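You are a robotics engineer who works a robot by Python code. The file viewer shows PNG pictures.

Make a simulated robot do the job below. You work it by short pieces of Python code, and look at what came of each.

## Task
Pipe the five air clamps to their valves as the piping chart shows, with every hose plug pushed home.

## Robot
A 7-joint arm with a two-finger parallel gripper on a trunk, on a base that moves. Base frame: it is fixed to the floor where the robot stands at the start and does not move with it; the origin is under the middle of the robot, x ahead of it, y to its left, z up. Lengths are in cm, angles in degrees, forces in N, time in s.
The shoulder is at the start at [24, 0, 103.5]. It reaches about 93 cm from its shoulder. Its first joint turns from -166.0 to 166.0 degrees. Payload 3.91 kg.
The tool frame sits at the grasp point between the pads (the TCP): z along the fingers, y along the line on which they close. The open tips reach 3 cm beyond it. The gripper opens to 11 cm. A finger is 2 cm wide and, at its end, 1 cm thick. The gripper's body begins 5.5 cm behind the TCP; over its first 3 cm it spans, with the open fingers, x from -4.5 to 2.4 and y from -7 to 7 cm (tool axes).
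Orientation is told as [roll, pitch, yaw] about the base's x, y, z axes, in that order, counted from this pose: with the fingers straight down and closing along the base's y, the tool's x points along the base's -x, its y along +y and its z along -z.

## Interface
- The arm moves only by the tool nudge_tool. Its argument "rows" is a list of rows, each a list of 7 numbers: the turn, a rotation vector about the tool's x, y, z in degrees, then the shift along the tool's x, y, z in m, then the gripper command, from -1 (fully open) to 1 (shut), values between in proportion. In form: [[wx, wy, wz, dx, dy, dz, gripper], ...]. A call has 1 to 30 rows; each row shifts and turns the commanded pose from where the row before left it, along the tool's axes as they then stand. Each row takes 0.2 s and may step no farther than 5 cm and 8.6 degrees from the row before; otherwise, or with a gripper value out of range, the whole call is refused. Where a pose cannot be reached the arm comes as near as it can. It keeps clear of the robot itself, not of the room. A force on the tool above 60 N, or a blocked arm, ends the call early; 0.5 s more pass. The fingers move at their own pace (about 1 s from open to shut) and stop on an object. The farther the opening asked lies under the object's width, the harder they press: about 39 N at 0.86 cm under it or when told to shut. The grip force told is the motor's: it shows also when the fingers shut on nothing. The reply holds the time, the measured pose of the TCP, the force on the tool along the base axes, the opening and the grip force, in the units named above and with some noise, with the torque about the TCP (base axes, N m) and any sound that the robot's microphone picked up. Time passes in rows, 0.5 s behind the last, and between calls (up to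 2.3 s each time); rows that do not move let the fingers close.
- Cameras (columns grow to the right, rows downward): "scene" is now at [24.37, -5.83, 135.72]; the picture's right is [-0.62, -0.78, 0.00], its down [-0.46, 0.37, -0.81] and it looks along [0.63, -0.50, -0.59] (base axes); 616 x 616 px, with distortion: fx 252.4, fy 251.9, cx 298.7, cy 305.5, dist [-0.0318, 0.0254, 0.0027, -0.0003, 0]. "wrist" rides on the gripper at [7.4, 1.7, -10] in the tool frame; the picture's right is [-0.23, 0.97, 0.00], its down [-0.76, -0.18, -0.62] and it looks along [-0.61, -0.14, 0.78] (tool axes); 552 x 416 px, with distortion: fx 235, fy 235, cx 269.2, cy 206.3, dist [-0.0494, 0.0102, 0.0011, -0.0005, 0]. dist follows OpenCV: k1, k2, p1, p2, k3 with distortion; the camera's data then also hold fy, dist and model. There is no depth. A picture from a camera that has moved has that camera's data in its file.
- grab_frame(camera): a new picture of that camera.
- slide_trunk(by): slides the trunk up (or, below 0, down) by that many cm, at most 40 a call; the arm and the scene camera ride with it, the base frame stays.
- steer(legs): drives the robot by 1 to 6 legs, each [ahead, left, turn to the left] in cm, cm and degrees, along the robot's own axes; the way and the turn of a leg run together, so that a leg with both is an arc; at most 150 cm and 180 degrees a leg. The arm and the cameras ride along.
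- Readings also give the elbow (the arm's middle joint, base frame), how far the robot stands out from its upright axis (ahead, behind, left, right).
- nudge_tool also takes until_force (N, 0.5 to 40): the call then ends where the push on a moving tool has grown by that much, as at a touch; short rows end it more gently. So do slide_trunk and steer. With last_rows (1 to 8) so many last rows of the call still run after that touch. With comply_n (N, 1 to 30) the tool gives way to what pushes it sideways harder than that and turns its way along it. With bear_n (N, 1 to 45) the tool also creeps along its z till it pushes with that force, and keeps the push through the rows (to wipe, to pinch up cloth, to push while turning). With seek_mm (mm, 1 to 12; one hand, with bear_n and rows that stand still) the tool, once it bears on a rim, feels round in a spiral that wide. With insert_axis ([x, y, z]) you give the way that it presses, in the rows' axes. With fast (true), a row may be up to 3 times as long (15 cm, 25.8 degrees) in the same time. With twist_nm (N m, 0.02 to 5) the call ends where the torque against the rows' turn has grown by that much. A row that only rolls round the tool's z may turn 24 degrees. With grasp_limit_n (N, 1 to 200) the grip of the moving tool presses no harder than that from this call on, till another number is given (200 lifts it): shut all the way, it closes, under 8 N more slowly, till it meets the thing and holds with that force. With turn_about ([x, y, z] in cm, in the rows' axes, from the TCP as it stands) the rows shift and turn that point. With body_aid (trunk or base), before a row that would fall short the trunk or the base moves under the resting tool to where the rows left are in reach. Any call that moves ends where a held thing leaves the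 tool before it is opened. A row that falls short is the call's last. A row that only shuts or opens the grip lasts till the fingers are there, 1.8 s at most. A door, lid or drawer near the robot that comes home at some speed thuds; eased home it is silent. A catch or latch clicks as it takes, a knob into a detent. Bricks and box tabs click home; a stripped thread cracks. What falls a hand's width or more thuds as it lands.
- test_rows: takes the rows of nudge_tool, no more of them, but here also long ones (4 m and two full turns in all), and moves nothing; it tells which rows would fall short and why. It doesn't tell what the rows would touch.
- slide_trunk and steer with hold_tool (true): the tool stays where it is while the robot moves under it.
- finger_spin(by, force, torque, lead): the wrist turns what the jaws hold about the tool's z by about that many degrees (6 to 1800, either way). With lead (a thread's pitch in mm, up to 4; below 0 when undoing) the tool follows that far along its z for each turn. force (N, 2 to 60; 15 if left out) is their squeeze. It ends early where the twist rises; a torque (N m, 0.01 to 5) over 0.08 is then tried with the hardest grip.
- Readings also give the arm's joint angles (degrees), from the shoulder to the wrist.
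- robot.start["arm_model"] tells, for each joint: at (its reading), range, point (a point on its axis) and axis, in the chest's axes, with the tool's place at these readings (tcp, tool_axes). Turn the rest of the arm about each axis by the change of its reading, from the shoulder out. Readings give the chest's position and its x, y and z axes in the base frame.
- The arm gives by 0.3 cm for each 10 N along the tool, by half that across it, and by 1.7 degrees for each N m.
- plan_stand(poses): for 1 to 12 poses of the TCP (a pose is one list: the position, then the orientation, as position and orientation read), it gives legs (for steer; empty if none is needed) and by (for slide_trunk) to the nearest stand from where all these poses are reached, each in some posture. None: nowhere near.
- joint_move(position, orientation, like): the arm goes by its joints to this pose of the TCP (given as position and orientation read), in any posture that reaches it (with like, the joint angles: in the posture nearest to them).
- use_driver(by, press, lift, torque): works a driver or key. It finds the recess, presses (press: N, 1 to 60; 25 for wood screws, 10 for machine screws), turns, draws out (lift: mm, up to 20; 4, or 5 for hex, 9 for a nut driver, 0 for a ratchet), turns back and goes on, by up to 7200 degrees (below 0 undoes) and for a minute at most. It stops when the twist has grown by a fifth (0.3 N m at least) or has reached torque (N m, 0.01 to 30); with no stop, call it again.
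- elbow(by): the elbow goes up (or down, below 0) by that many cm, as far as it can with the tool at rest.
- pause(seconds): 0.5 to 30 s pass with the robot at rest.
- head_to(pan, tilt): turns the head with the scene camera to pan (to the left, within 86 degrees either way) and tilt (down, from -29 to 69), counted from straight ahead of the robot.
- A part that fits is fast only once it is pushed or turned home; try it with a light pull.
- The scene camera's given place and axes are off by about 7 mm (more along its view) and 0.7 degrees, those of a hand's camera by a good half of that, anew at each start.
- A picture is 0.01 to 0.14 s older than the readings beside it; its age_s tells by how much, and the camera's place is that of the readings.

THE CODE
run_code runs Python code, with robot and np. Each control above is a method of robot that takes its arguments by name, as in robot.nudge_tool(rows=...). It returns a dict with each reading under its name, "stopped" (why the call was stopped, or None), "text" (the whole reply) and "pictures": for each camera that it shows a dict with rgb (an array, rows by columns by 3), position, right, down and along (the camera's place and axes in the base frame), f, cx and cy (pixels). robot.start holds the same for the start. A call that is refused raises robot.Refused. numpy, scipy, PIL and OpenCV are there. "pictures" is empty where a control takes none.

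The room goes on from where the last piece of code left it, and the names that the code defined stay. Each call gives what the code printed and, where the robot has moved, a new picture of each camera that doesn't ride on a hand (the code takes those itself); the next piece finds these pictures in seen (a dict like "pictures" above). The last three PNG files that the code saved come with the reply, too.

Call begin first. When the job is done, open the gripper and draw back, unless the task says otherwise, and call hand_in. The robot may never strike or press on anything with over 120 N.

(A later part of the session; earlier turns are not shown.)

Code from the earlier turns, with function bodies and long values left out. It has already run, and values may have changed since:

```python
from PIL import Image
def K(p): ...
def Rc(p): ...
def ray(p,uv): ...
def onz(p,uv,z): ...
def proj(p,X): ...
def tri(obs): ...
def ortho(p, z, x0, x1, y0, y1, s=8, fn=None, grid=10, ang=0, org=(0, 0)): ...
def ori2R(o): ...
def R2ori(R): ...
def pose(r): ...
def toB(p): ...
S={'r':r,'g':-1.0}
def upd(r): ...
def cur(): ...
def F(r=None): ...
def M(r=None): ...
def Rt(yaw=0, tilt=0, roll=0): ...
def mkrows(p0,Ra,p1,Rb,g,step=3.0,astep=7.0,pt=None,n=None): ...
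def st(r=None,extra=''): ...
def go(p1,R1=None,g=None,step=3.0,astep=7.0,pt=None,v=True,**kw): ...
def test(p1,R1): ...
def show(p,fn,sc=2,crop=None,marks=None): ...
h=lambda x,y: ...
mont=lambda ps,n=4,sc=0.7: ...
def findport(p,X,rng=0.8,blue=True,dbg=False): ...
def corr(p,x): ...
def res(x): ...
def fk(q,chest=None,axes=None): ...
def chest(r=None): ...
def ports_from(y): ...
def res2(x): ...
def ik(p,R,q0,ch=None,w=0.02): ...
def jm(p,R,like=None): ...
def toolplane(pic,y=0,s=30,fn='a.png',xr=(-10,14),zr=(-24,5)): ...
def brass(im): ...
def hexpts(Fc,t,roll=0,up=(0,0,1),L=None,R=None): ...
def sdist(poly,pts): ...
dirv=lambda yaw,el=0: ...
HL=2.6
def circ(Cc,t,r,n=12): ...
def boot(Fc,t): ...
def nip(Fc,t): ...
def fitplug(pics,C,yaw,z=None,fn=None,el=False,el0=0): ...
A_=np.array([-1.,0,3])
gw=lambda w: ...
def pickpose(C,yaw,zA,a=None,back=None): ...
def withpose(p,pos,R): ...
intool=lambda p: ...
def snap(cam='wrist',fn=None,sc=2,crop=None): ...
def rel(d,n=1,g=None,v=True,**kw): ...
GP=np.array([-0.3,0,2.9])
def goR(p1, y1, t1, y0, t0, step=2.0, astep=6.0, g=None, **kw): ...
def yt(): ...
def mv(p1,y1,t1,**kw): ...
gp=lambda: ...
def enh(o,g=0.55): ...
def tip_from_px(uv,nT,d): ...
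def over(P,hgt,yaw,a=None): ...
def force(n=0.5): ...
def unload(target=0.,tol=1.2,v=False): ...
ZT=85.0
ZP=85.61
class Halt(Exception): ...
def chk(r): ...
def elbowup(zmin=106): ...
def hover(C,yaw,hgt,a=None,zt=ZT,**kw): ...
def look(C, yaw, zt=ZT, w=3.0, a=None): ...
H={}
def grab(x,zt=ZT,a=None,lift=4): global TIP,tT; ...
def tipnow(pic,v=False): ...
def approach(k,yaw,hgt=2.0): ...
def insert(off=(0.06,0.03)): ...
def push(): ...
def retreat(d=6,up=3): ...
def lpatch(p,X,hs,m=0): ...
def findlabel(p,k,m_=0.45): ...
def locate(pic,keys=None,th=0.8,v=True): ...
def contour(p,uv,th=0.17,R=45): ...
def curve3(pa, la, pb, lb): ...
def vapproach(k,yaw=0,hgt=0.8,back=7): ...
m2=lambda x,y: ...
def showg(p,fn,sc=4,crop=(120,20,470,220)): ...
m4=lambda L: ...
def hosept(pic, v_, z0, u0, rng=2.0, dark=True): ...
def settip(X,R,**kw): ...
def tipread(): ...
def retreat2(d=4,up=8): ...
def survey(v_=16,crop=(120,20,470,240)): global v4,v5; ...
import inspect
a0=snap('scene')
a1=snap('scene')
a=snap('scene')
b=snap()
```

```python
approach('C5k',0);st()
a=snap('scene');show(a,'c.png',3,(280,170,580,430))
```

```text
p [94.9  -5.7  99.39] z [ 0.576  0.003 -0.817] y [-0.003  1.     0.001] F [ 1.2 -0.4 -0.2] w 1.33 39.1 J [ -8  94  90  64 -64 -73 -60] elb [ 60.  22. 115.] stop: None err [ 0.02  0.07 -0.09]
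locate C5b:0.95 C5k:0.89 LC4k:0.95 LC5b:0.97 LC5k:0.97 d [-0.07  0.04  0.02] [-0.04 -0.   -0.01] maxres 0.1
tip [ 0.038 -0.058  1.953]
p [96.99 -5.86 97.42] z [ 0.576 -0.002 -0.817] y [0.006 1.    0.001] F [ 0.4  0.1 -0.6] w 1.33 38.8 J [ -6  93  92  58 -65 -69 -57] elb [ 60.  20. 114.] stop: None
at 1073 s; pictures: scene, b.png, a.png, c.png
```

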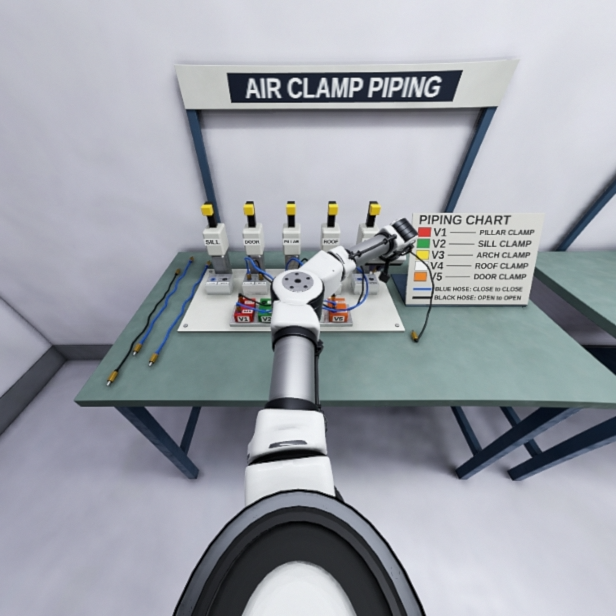

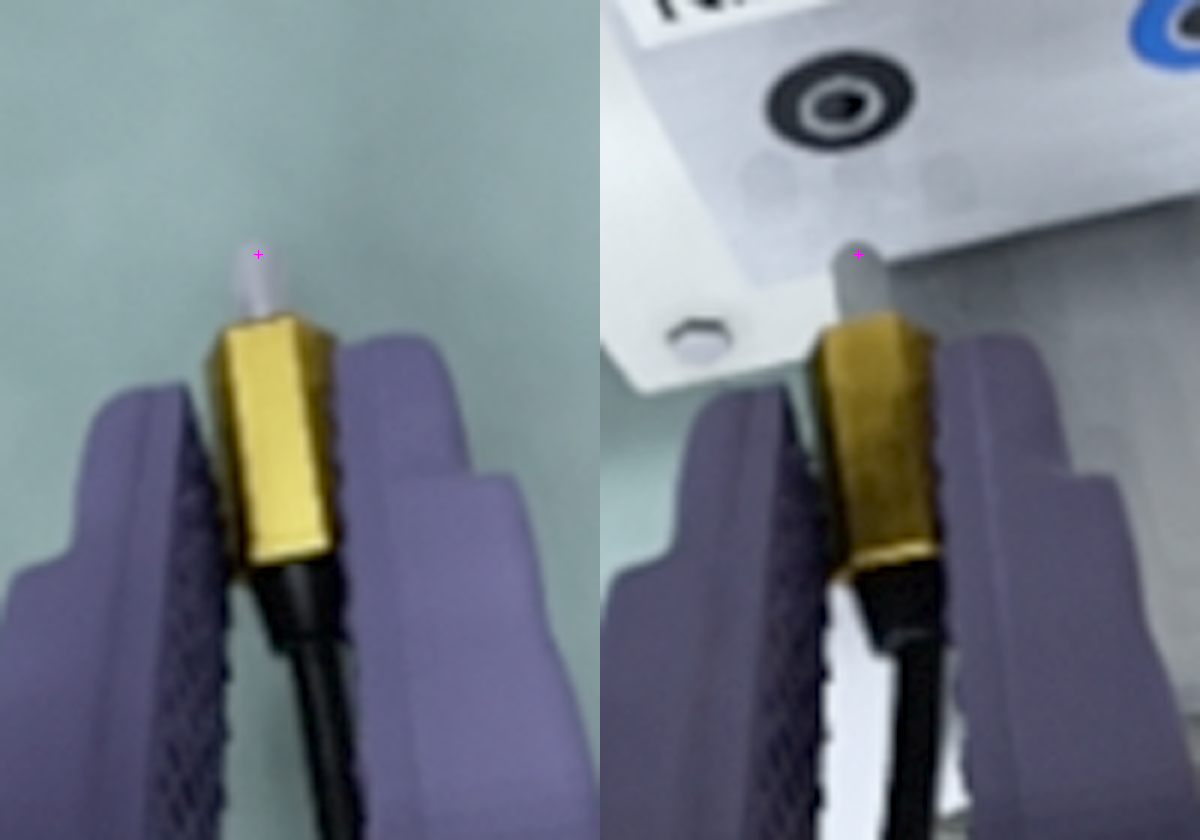

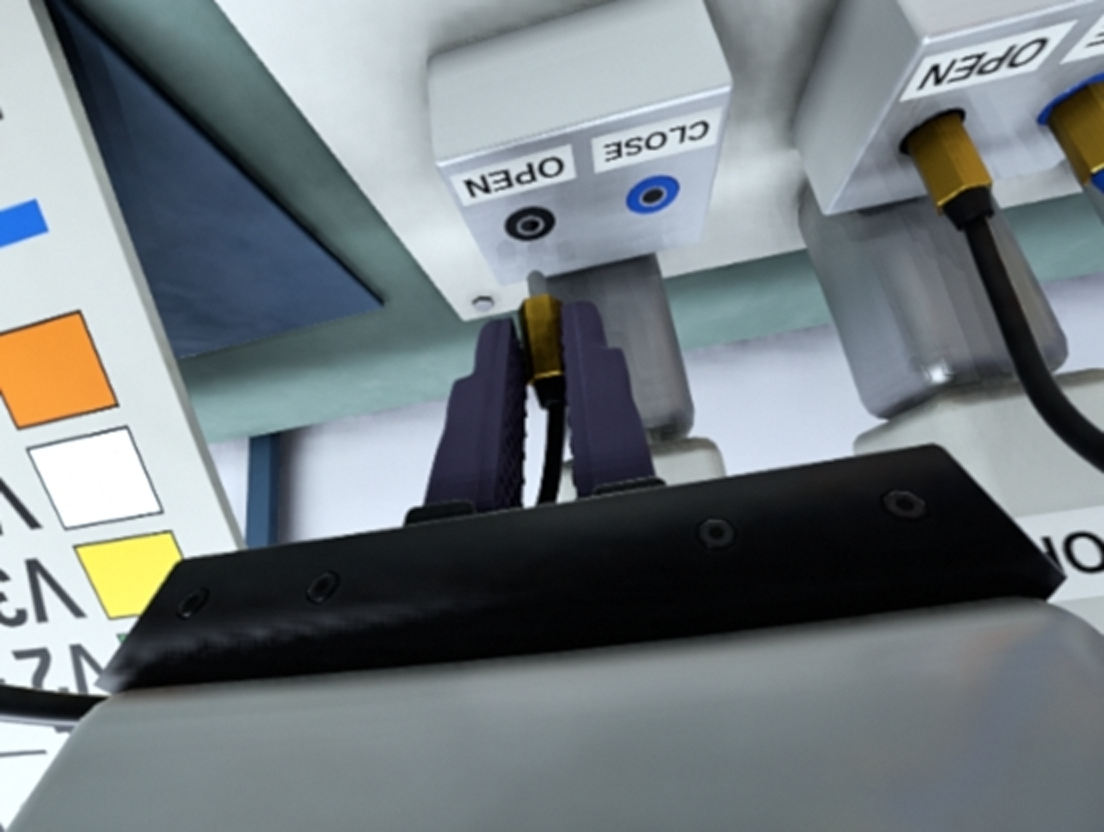

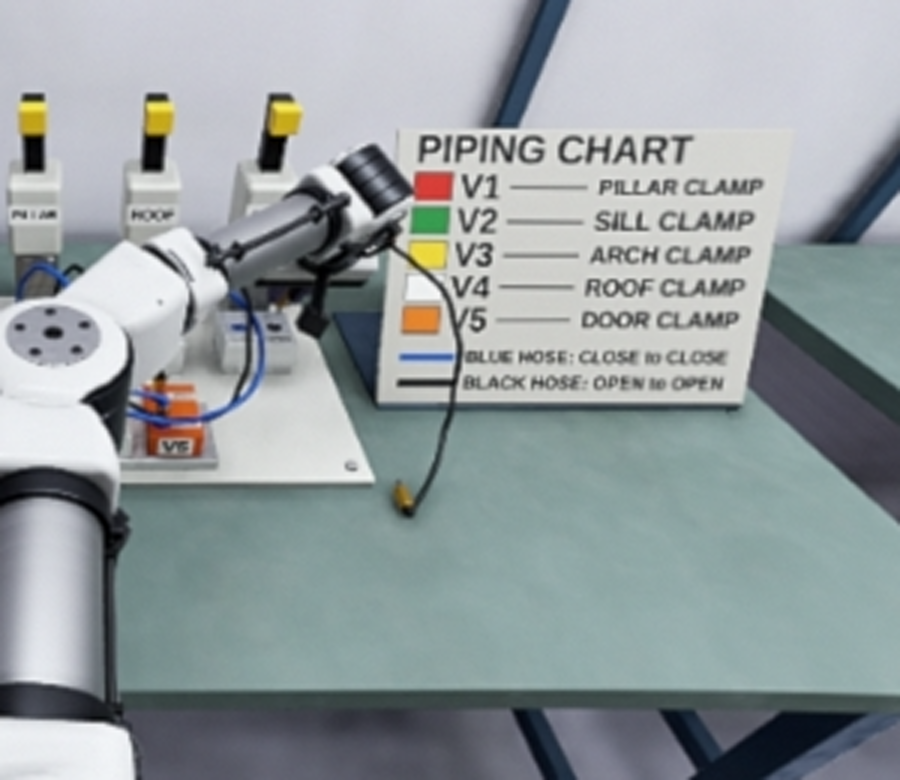

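```python
insert(off=(0.08,0.03));retreat2()
a=snap('scene');show(a,'c.png',3,(280,170,580,430))
```

```text
at mouth [-0.033 -0.065  0.555]
at mouth [-0.026  0.054  0.546]
first touch [ 0.093  0.033 -0.621] [ 0.226 -0.921 -2.9  ]
  push [0.3 1.  5.7] -0.74
  push [ 0.6  1.2 12.4] -0.88
HEARD snap
  push [ 3.2 -0.7  9.7] -1.34
  push [ 3.4  0.  14.2] -1.34
pushed [ 0.078  0.025 -1.248]
pull [-1.351  1.395 -3.   ] [ 0.076  0.022 -1.259]
p [ 91.67  -5.66 105.88] z [ 0.574 -0.004 -0.819] y [0.007 1.    0.   ] F [-0.2  0.7 -0.1] w 2.83 0.0 J [-12  98  85  72 -65 -80 -62] elb [ 60.  24. 118.] stop: None
at 1104 s; pictures: scene, b.png, a.png, c.png
```

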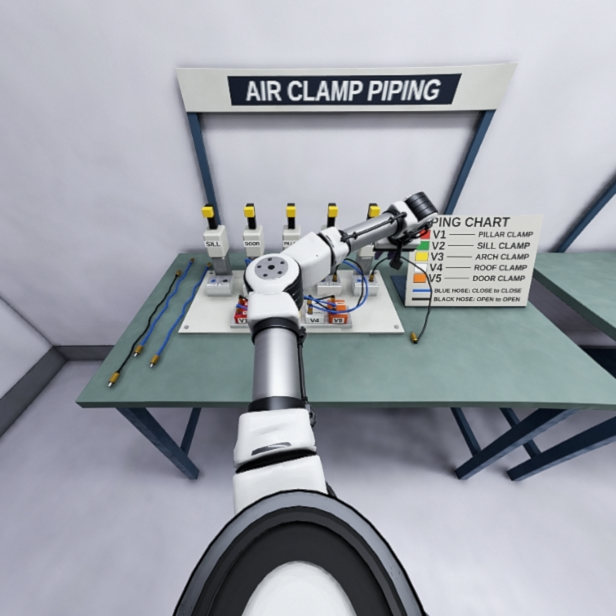

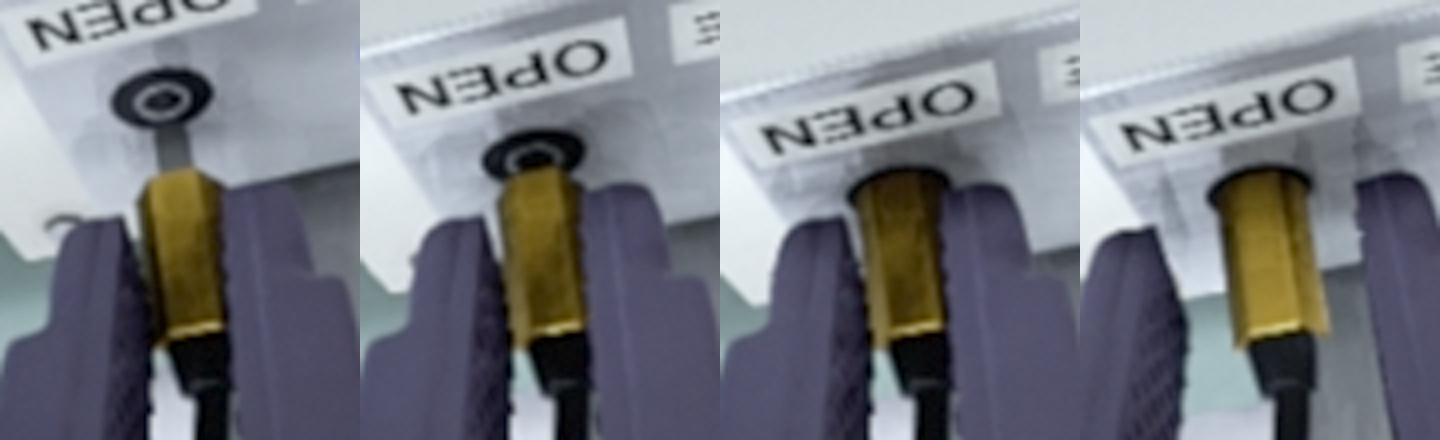

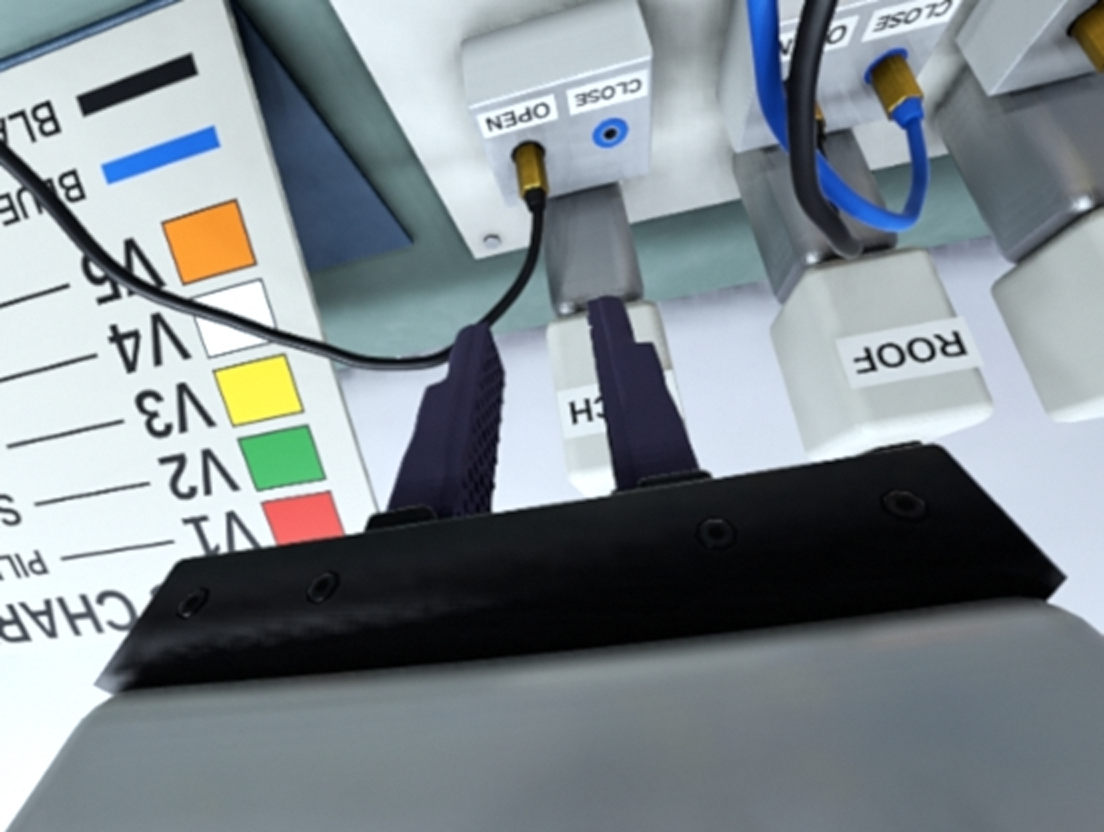

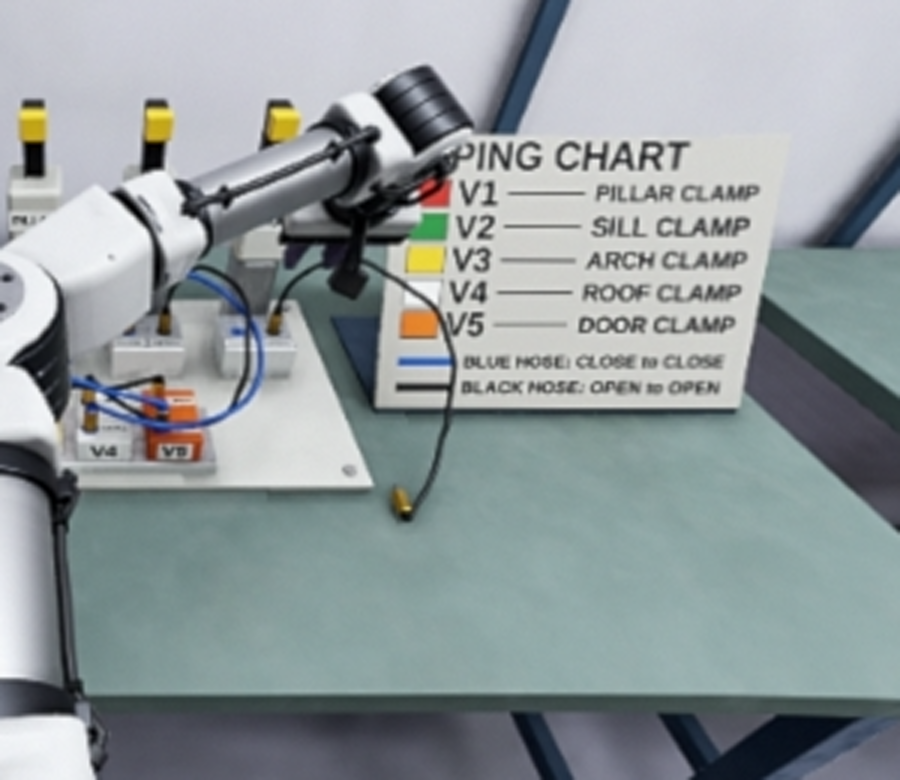

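```python
import types
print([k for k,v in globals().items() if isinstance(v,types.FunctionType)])
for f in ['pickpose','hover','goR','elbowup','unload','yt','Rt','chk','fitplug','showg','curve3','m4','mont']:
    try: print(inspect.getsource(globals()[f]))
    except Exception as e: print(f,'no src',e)
print(robot.start['arm_model'])
chk(mv([78,-2,112],0,15,until_force=6))
```

```text
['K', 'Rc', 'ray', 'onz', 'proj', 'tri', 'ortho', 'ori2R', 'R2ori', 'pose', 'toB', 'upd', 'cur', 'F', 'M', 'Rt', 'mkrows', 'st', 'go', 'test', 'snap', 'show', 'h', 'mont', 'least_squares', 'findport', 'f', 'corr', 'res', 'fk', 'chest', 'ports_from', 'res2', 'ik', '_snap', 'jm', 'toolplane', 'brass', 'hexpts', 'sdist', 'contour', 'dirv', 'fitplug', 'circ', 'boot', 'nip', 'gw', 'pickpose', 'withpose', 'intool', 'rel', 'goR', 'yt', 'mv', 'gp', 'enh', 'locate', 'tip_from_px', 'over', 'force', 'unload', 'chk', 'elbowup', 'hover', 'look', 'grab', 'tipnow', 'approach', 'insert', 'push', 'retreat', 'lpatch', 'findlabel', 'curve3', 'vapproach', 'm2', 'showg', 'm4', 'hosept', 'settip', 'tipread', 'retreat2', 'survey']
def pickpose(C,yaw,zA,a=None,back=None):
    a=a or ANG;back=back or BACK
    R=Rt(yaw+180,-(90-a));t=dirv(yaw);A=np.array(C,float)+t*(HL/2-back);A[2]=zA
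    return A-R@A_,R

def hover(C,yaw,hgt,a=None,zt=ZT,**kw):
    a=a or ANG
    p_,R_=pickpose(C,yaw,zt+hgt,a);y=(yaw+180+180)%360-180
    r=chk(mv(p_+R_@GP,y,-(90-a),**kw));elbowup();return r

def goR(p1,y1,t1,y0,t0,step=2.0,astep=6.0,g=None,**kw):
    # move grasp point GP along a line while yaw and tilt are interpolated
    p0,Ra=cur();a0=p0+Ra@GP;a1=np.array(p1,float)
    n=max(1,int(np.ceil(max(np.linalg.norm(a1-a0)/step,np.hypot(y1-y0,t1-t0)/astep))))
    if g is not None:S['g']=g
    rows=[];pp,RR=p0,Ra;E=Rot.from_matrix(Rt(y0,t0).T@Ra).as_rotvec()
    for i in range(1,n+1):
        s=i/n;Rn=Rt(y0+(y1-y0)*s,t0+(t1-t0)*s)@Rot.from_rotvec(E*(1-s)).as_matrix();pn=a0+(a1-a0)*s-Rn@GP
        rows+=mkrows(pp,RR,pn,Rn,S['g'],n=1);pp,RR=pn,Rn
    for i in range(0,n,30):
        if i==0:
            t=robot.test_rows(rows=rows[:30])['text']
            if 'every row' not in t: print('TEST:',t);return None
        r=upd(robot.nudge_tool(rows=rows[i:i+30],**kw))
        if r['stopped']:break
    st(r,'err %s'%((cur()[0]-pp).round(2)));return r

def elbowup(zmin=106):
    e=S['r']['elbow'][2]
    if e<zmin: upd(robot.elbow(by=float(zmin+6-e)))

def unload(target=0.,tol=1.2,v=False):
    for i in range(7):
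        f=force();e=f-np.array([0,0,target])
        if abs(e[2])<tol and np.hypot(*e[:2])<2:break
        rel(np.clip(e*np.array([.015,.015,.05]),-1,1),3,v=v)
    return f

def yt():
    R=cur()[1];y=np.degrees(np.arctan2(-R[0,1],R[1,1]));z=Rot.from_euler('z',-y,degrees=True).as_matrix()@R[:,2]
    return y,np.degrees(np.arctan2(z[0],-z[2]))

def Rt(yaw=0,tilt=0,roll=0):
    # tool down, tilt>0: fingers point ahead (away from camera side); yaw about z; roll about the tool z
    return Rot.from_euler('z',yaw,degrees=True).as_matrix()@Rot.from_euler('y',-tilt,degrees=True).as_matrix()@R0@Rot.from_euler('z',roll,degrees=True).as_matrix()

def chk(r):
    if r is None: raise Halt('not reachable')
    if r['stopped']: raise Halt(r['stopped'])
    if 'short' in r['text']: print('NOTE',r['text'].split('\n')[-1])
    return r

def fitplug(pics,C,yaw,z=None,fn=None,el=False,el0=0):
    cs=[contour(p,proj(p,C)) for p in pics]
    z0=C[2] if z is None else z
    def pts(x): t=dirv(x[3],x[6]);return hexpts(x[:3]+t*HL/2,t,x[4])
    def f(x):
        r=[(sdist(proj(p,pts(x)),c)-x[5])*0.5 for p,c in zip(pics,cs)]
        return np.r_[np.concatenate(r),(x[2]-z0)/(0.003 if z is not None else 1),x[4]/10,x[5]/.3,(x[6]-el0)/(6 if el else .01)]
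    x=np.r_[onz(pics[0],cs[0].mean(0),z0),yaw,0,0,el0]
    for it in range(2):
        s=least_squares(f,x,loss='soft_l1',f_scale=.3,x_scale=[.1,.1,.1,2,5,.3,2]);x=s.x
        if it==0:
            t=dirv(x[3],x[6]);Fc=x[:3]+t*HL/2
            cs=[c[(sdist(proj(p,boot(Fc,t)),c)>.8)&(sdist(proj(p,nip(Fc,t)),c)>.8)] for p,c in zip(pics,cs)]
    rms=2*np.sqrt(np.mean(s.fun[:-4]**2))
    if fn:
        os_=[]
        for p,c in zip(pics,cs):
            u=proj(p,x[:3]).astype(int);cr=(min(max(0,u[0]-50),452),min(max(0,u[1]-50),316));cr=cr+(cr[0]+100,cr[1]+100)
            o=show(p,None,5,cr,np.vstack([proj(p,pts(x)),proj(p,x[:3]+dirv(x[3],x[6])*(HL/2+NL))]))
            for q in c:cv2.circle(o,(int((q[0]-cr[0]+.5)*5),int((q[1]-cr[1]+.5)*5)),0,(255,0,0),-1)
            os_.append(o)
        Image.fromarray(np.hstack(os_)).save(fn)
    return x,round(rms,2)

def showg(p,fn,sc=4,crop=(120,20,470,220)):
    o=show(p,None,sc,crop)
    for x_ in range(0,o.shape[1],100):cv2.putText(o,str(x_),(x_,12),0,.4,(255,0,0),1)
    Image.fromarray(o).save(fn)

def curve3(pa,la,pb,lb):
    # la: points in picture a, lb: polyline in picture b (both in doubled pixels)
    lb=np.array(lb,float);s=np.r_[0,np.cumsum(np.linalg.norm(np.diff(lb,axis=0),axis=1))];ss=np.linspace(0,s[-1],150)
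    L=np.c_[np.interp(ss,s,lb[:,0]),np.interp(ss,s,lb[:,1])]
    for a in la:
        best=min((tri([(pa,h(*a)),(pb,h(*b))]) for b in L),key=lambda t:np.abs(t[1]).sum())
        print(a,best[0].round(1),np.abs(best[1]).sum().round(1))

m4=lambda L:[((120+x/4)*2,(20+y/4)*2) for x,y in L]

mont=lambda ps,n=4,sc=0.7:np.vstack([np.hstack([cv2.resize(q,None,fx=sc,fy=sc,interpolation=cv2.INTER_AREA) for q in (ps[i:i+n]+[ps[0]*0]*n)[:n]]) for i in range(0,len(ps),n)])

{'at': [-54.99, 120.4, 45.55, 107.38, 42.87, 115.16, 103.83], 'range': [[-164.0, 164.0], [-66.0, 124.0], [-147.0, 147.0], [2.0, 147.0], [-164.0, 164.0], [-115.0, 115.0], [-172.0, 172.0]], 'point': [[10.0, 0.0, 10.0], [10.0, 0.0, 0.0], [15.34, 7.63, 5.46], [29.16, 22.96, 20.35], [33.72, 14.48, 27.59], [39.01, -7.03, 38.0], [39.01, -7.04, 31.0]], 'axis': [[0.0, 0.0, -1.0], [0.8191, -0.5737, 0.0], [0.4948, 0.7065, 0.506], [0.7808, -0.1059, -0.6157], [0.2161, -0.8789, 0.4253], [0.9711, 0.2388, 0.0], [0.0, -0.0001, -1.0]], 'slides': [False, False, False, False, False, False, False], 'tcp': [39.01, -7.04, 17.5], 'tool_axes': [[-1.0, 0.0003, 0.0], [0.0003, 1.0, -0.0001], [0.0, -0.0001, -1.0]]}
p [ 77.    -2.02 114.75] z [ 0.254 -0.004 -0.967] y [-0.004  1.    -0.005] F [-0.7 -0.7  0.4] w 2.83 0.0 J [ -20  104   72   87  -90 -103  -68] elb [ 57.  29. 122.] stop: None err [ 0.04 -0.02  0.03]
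at 1111 s; pictures: scene
```

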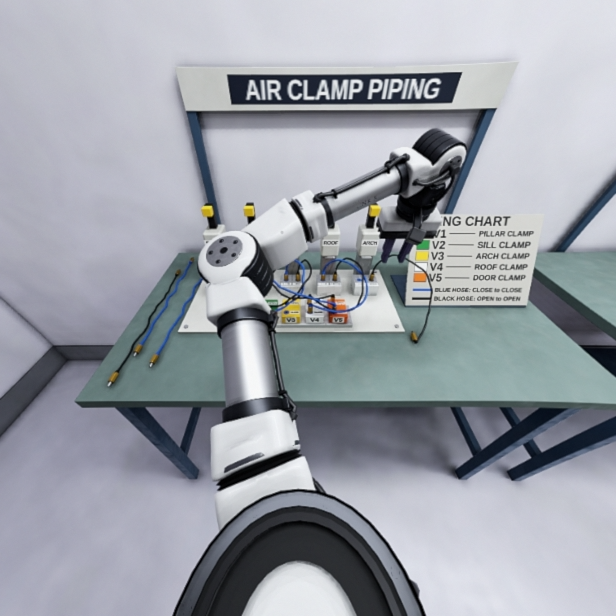

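```python
chk(mv([72,30,114],0,0,g=gw(2.4),step=3,until_force=8))
chk(mv([72,60,108],0,-10,step=3,until_force=8))
b=snap(fn='b.png');o=ortho(b,85.6,55,95,45,80,20,'c.png',grid=5)
a=snap('scene');show(a,'a.png',2)
```

```text
p [ 71.78  30.09 116.81] z [ 0.005 -0.    -1.   ] y [ 0.002  1.    -0.   ] F [0.2 0.  0.3] w 2.45 0.0 J [ -61  107   69   93 -109 -109  -38] elb [ 43.  48. 125.] stop: None err [ 0.08  0.09 -0.09]
p [ 72.11  60.03 111.04] z [-0.175 -0.003 -0.984] y [ 0.001  1.    -0.003] F [-0.6  0.4  0.1] w 2.45 0.0 J [ -64  106   86   51  -98 -113   12] elb [ 42.  50. 123.] stop: None err [-0.1   0.03  0.13]
at 1138 s; pictures: scene, b.png, c.png, a.png
```

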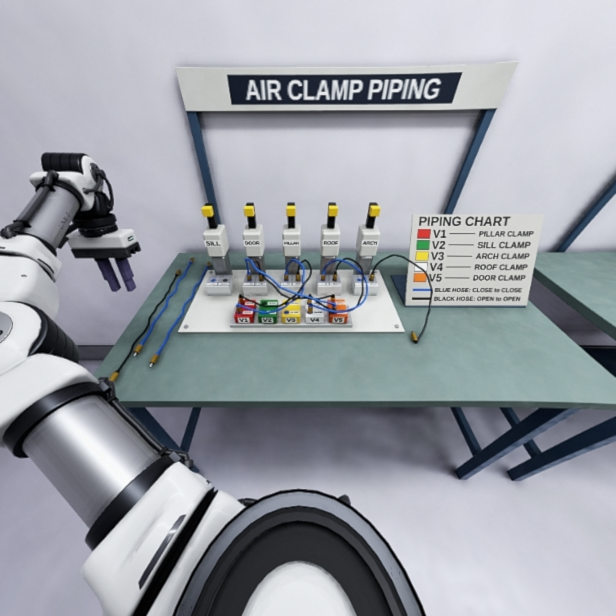

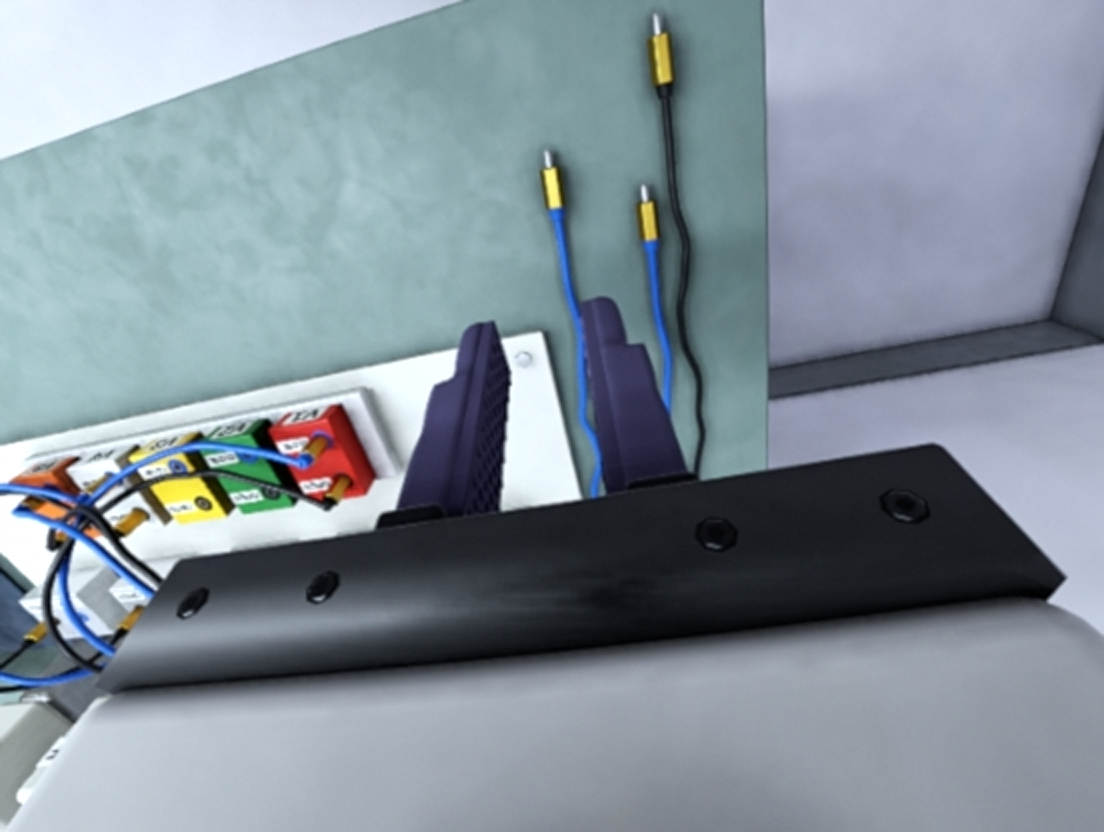

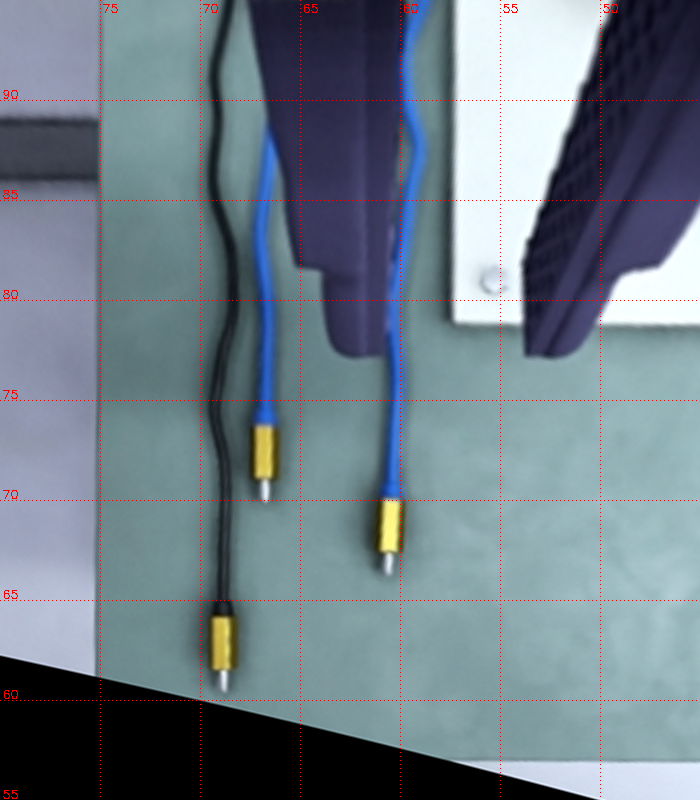

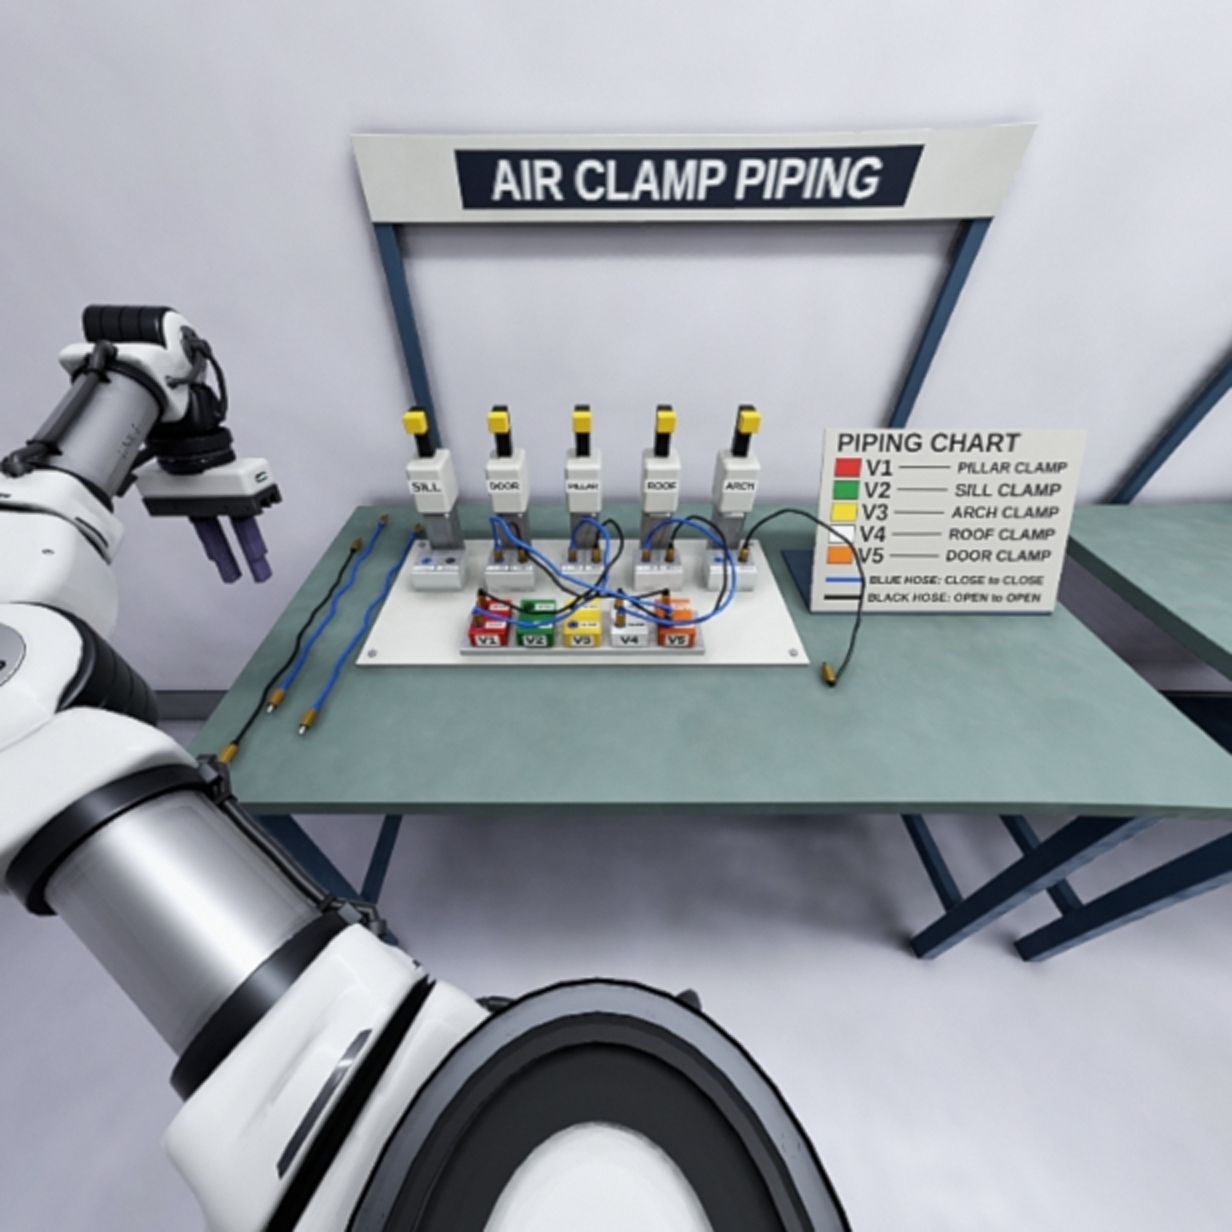

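```python
print(GP,A_,HL,ZT,ZP)
def vhover(C,yt_,hgt,w=2.4,fw=0.0,flip=False):
    y=(yt_+(0 if flip else 180)+180)%360-180;R=Rt(y,0);X=np.r_[np.array(C[:2])+fw*dirv(yt_)[:2],85.0+hgt]
    p=X-R@np.array([0,0.075,3.4]);chk(mv(p+R@GP,y,0,g=gw(w),until_force=6));elbowup()
C=np.array([68.7,60.5,ZP])
vhover(C,180,6);p1=snap();x,rms=fitplug([p1],C,180,z=ZP);print(x,rms)
vhover(x[:3],x[3],2.2);p2=snap(fn='a.png');x,rms=fitplug([p2],x[:3],x[3],z=ZP,fn='b.png');print(x,rms)
```

```text
[-0.3  0.   2.9] [-1.  0.  3.] 2.6 85.0 85.61
p [68.73 60.28 94.42] z [-0.002  0.002 -1.   ] y [0.    1.    0.002] F [ 0.3 -0.9  0.3] w 2.45 0.1 J [-81  91  90  78 -91 -91   3] elb [ 33.  55. 114.] stop: None err [ 0.03 -0.14  0.02]
[ 68.885  60.526  85.61  177.468  -0.034   0.752   0.   ] 0.3
p [68.91 60.45 90.52] z [-0.003  0.    -1.   ] y [0.045 0.999 0.   ] F [-0.4  0.1  0.1] w 2.45 0.0 J [-80  88  91  78 -88 -88   6] elb [ 33.  55. 112.] stop: None err [ 0.03 -0.   -0.08]
[ 68.885  60.512  85.61  177.413   1.172   1.211   0.   ] 0.39
at 1147 s; pictures: scene, a.png, b.png
```

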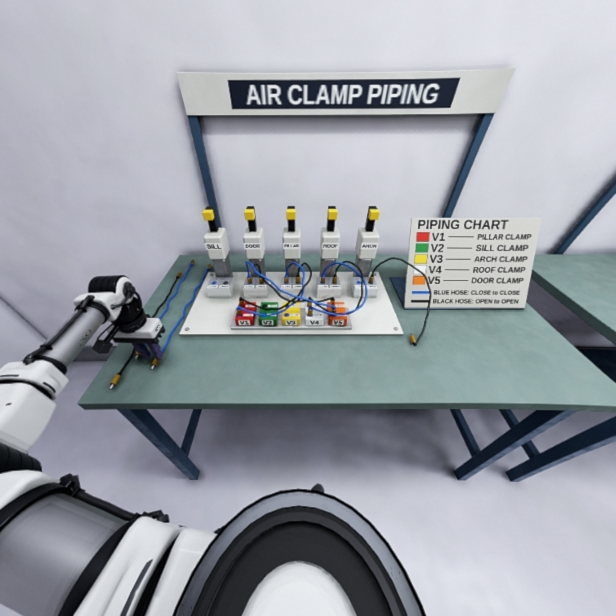

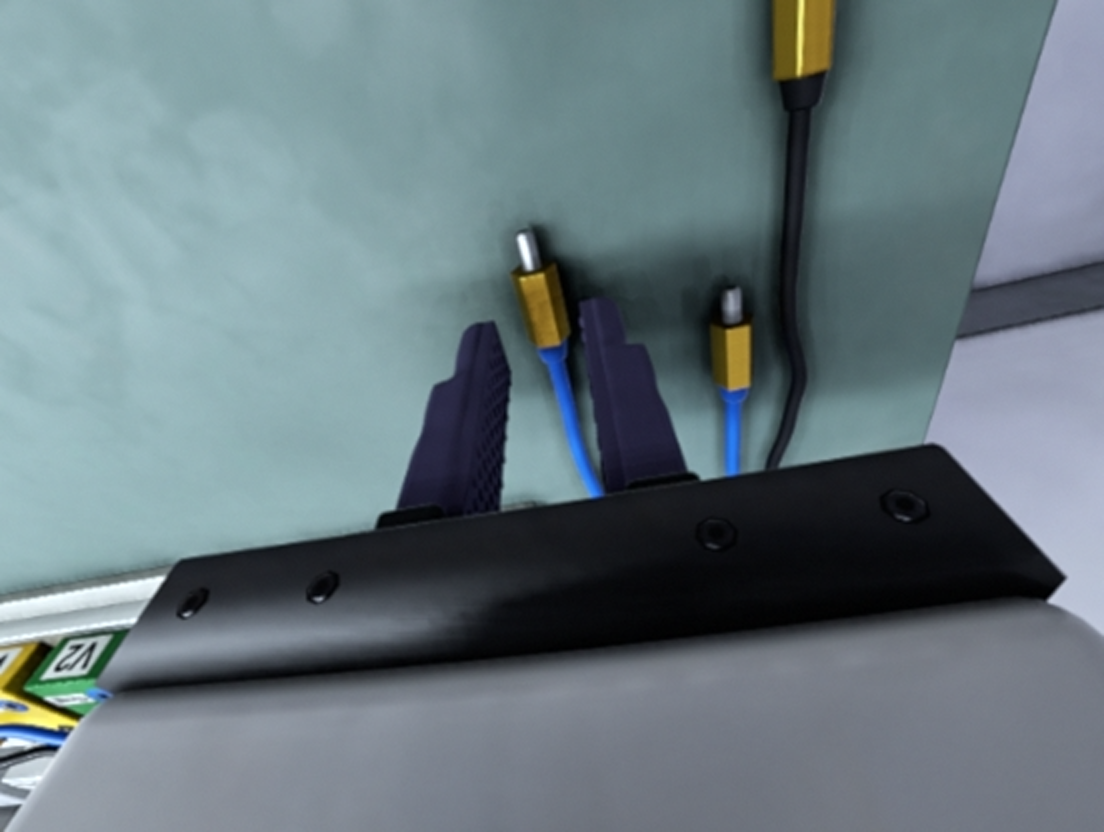

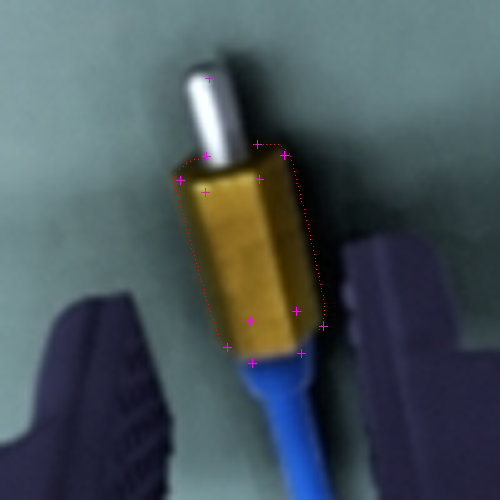

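```python
def pinch():
    dz=85.6-(cur()[0][2]-3.0)
    chk(rel([0,0,dz],3,until_force=5,v=False))
    r=rel([0,0,-1.2],12,until_force=3,v=False);z=cur()[0][2]-3.0;print('touch',z,r['stopped'] is not None)
    if not r['stopped'] or abs(z-85)>0.25: snap(fn='a.png');raise Halt('odd touch')
    rel([0,0,0.1],1,v=False);rel([0,0,0],1,g=1.0,v=False);H['pz']=cur()[0][2];rel([0,0,3],3)
    if not 1.05<S['r']['width']<1.5: raise Halt('odd width')
pinch()
chk(mv([58,60.5,98],0,0,step=1.5,until_force=5))
chk(mv([41,60.5,107],0,0,step=1.5,until_force=5))
b=snap(fn='b.png');a=snap('scene');show(a,'a.png',3,(0,170,330,450))
```

```text
touch 85.04 True
p [68.85 60.63 91.13] z [-0.003  0.    -1.   ] y [0.045 0.999 0.   ] F [ 0.7  0.1 -0.3] w 1.32 38.8 J [-81  89  91  78 -89 -89   6] elb [ 33.  55. 113.] stop: None 
p [ 57.56  60.4  100.81] z [ 0.009  0.003 -1.   ] y [-0.     1.     0.003] F [-0.2  0.2 -0.9] w 1.32 39.3 J [-99  95  83  97 -96 -96   1] elb [ 22.  56. 117.] stop: None err [-0.14 -0.1  -0.09]
TEST: would fall short: row 12, 13 (row 12: the arm would meet the robot's body; short by 0.7 cm and 0.0 degrees; another posture of the arm reaches the last pose; with body_aid the robot looks for a place from which the rows are in reach)
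Traceback (most recent call last):
  File "code101", line 10, in <module>
    chk(mv([41,60.5,107],0,0,step=1.5,until_force=5))
    ~~~^^^^^^^^^^^^^^^^^^^^^^^^^^^^^^^^^^^^^^^^^^^^^^
  File "code32", line 5, in chk
    if r is None: raise Halt('not reachable')
                  ^^^^^^^^^^^^^^^^^^^^^^^^^^^
Halt: not reachable
at 1159 s; pictures: scene
```

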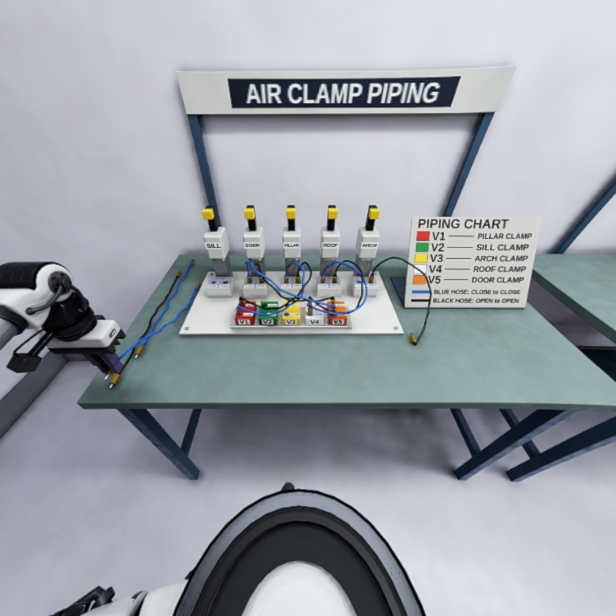

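```python
chk(mv([48,60.5,114],0,5,step=1.5,until_force=5))
b=snap(fn='b.png');a=snap('scene');show(a,'a.png',3,(0,170,330,450));o=ortho(a,85.6,55,125,20,80,10,'c.png',grid=10)
```

```text
p [ 47.5   60.51 116.85] z [ 0.084 -0.005 -0.996] y [-0.001  1.    -0.005] F [ 0.  -0.2 -0.6] w 1.32 38.8 J [-114  107   68  100 -112 -103    8] elb [ 13.  53. 125.] stop: None err [ 0.05  0.01 -0.01]
at 1167 s; pictures: scene, b.png, a.png, c.png
```

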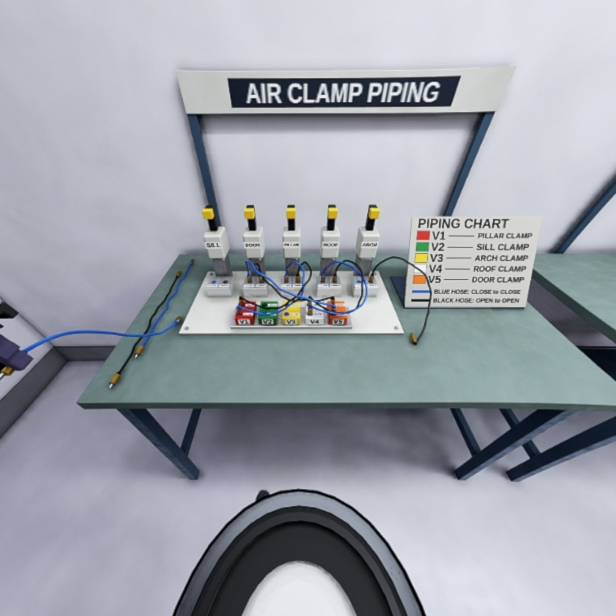

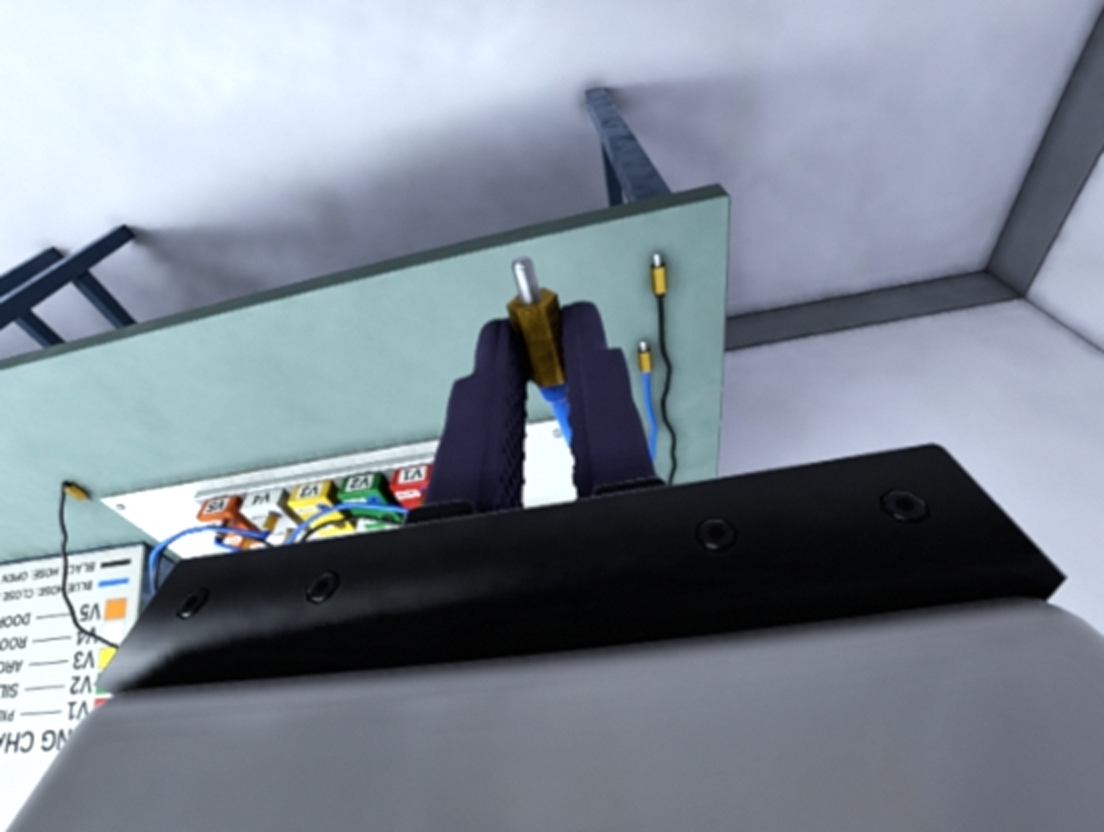

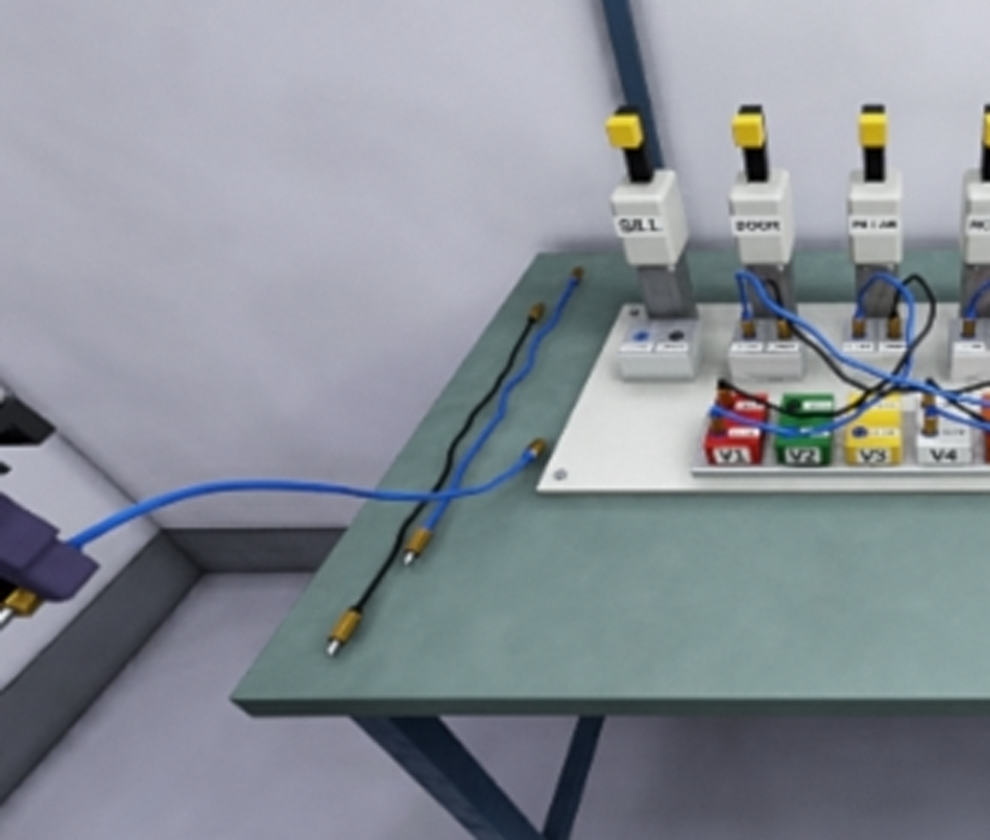

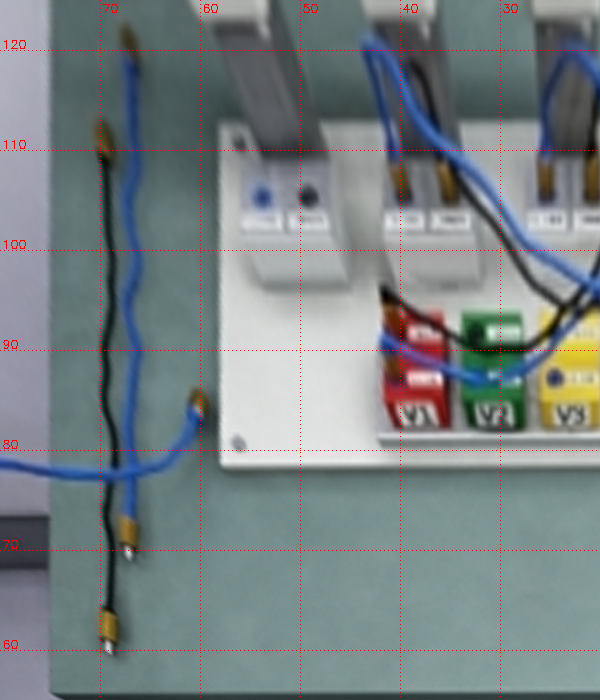

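```python
chk(mv([56,45,114],30,0,step=1.5,until_force=5))
chk(mv([60,25,111],70,0,step=1.5,until_force=5));a0=snap('scene')
chk(mv([63,3,104],90,0,step=1.5,until_force=5))
b=snap(fn='b.png');a=snap('scene')
Image.fromarray(np.hstack([show(q,None,2,(60,170,460,450)) for q in (a0,a)])).save('a.png')
```

```text
p [ 55.91  44.93 116.87] z [ 0.005  0.003 -1.   ] y [-0.5    0.866  0.   ] F [-0.1 -0.3 -0.7] w 1.32 39.2 J [ -99  112   67  110 -119 -102  -49] elb [ 22.  53. 128.] stop: None err [ 0.17  0.08 -0.03]
p [ 59.87  24.57 113.89] z [-0.004 -0.    -1.   ] y [-0.938  0.345  0.003] F [-0.4  0.4 -0.4] w 1.32 39.5 J [ -74  112   67  120 -121  -97 -122] elb [ 36.  51. 128.] stop: None err [-0.02 -0.14 -0.01]
p [ 63.06   2.8  107.02] z [-0.003  0.002 -1.   ] y [-1.    -0.     0.003] F [-1.4  0.1 -0.7] w 1.32 38.4 J [ -37  113   83  114 -114  -87 -168] elb [ 53.  37. 128.] stop: None err [0.06 0.1  0.12]
at 1194 s; pictures: scene, b.png, a.png
```

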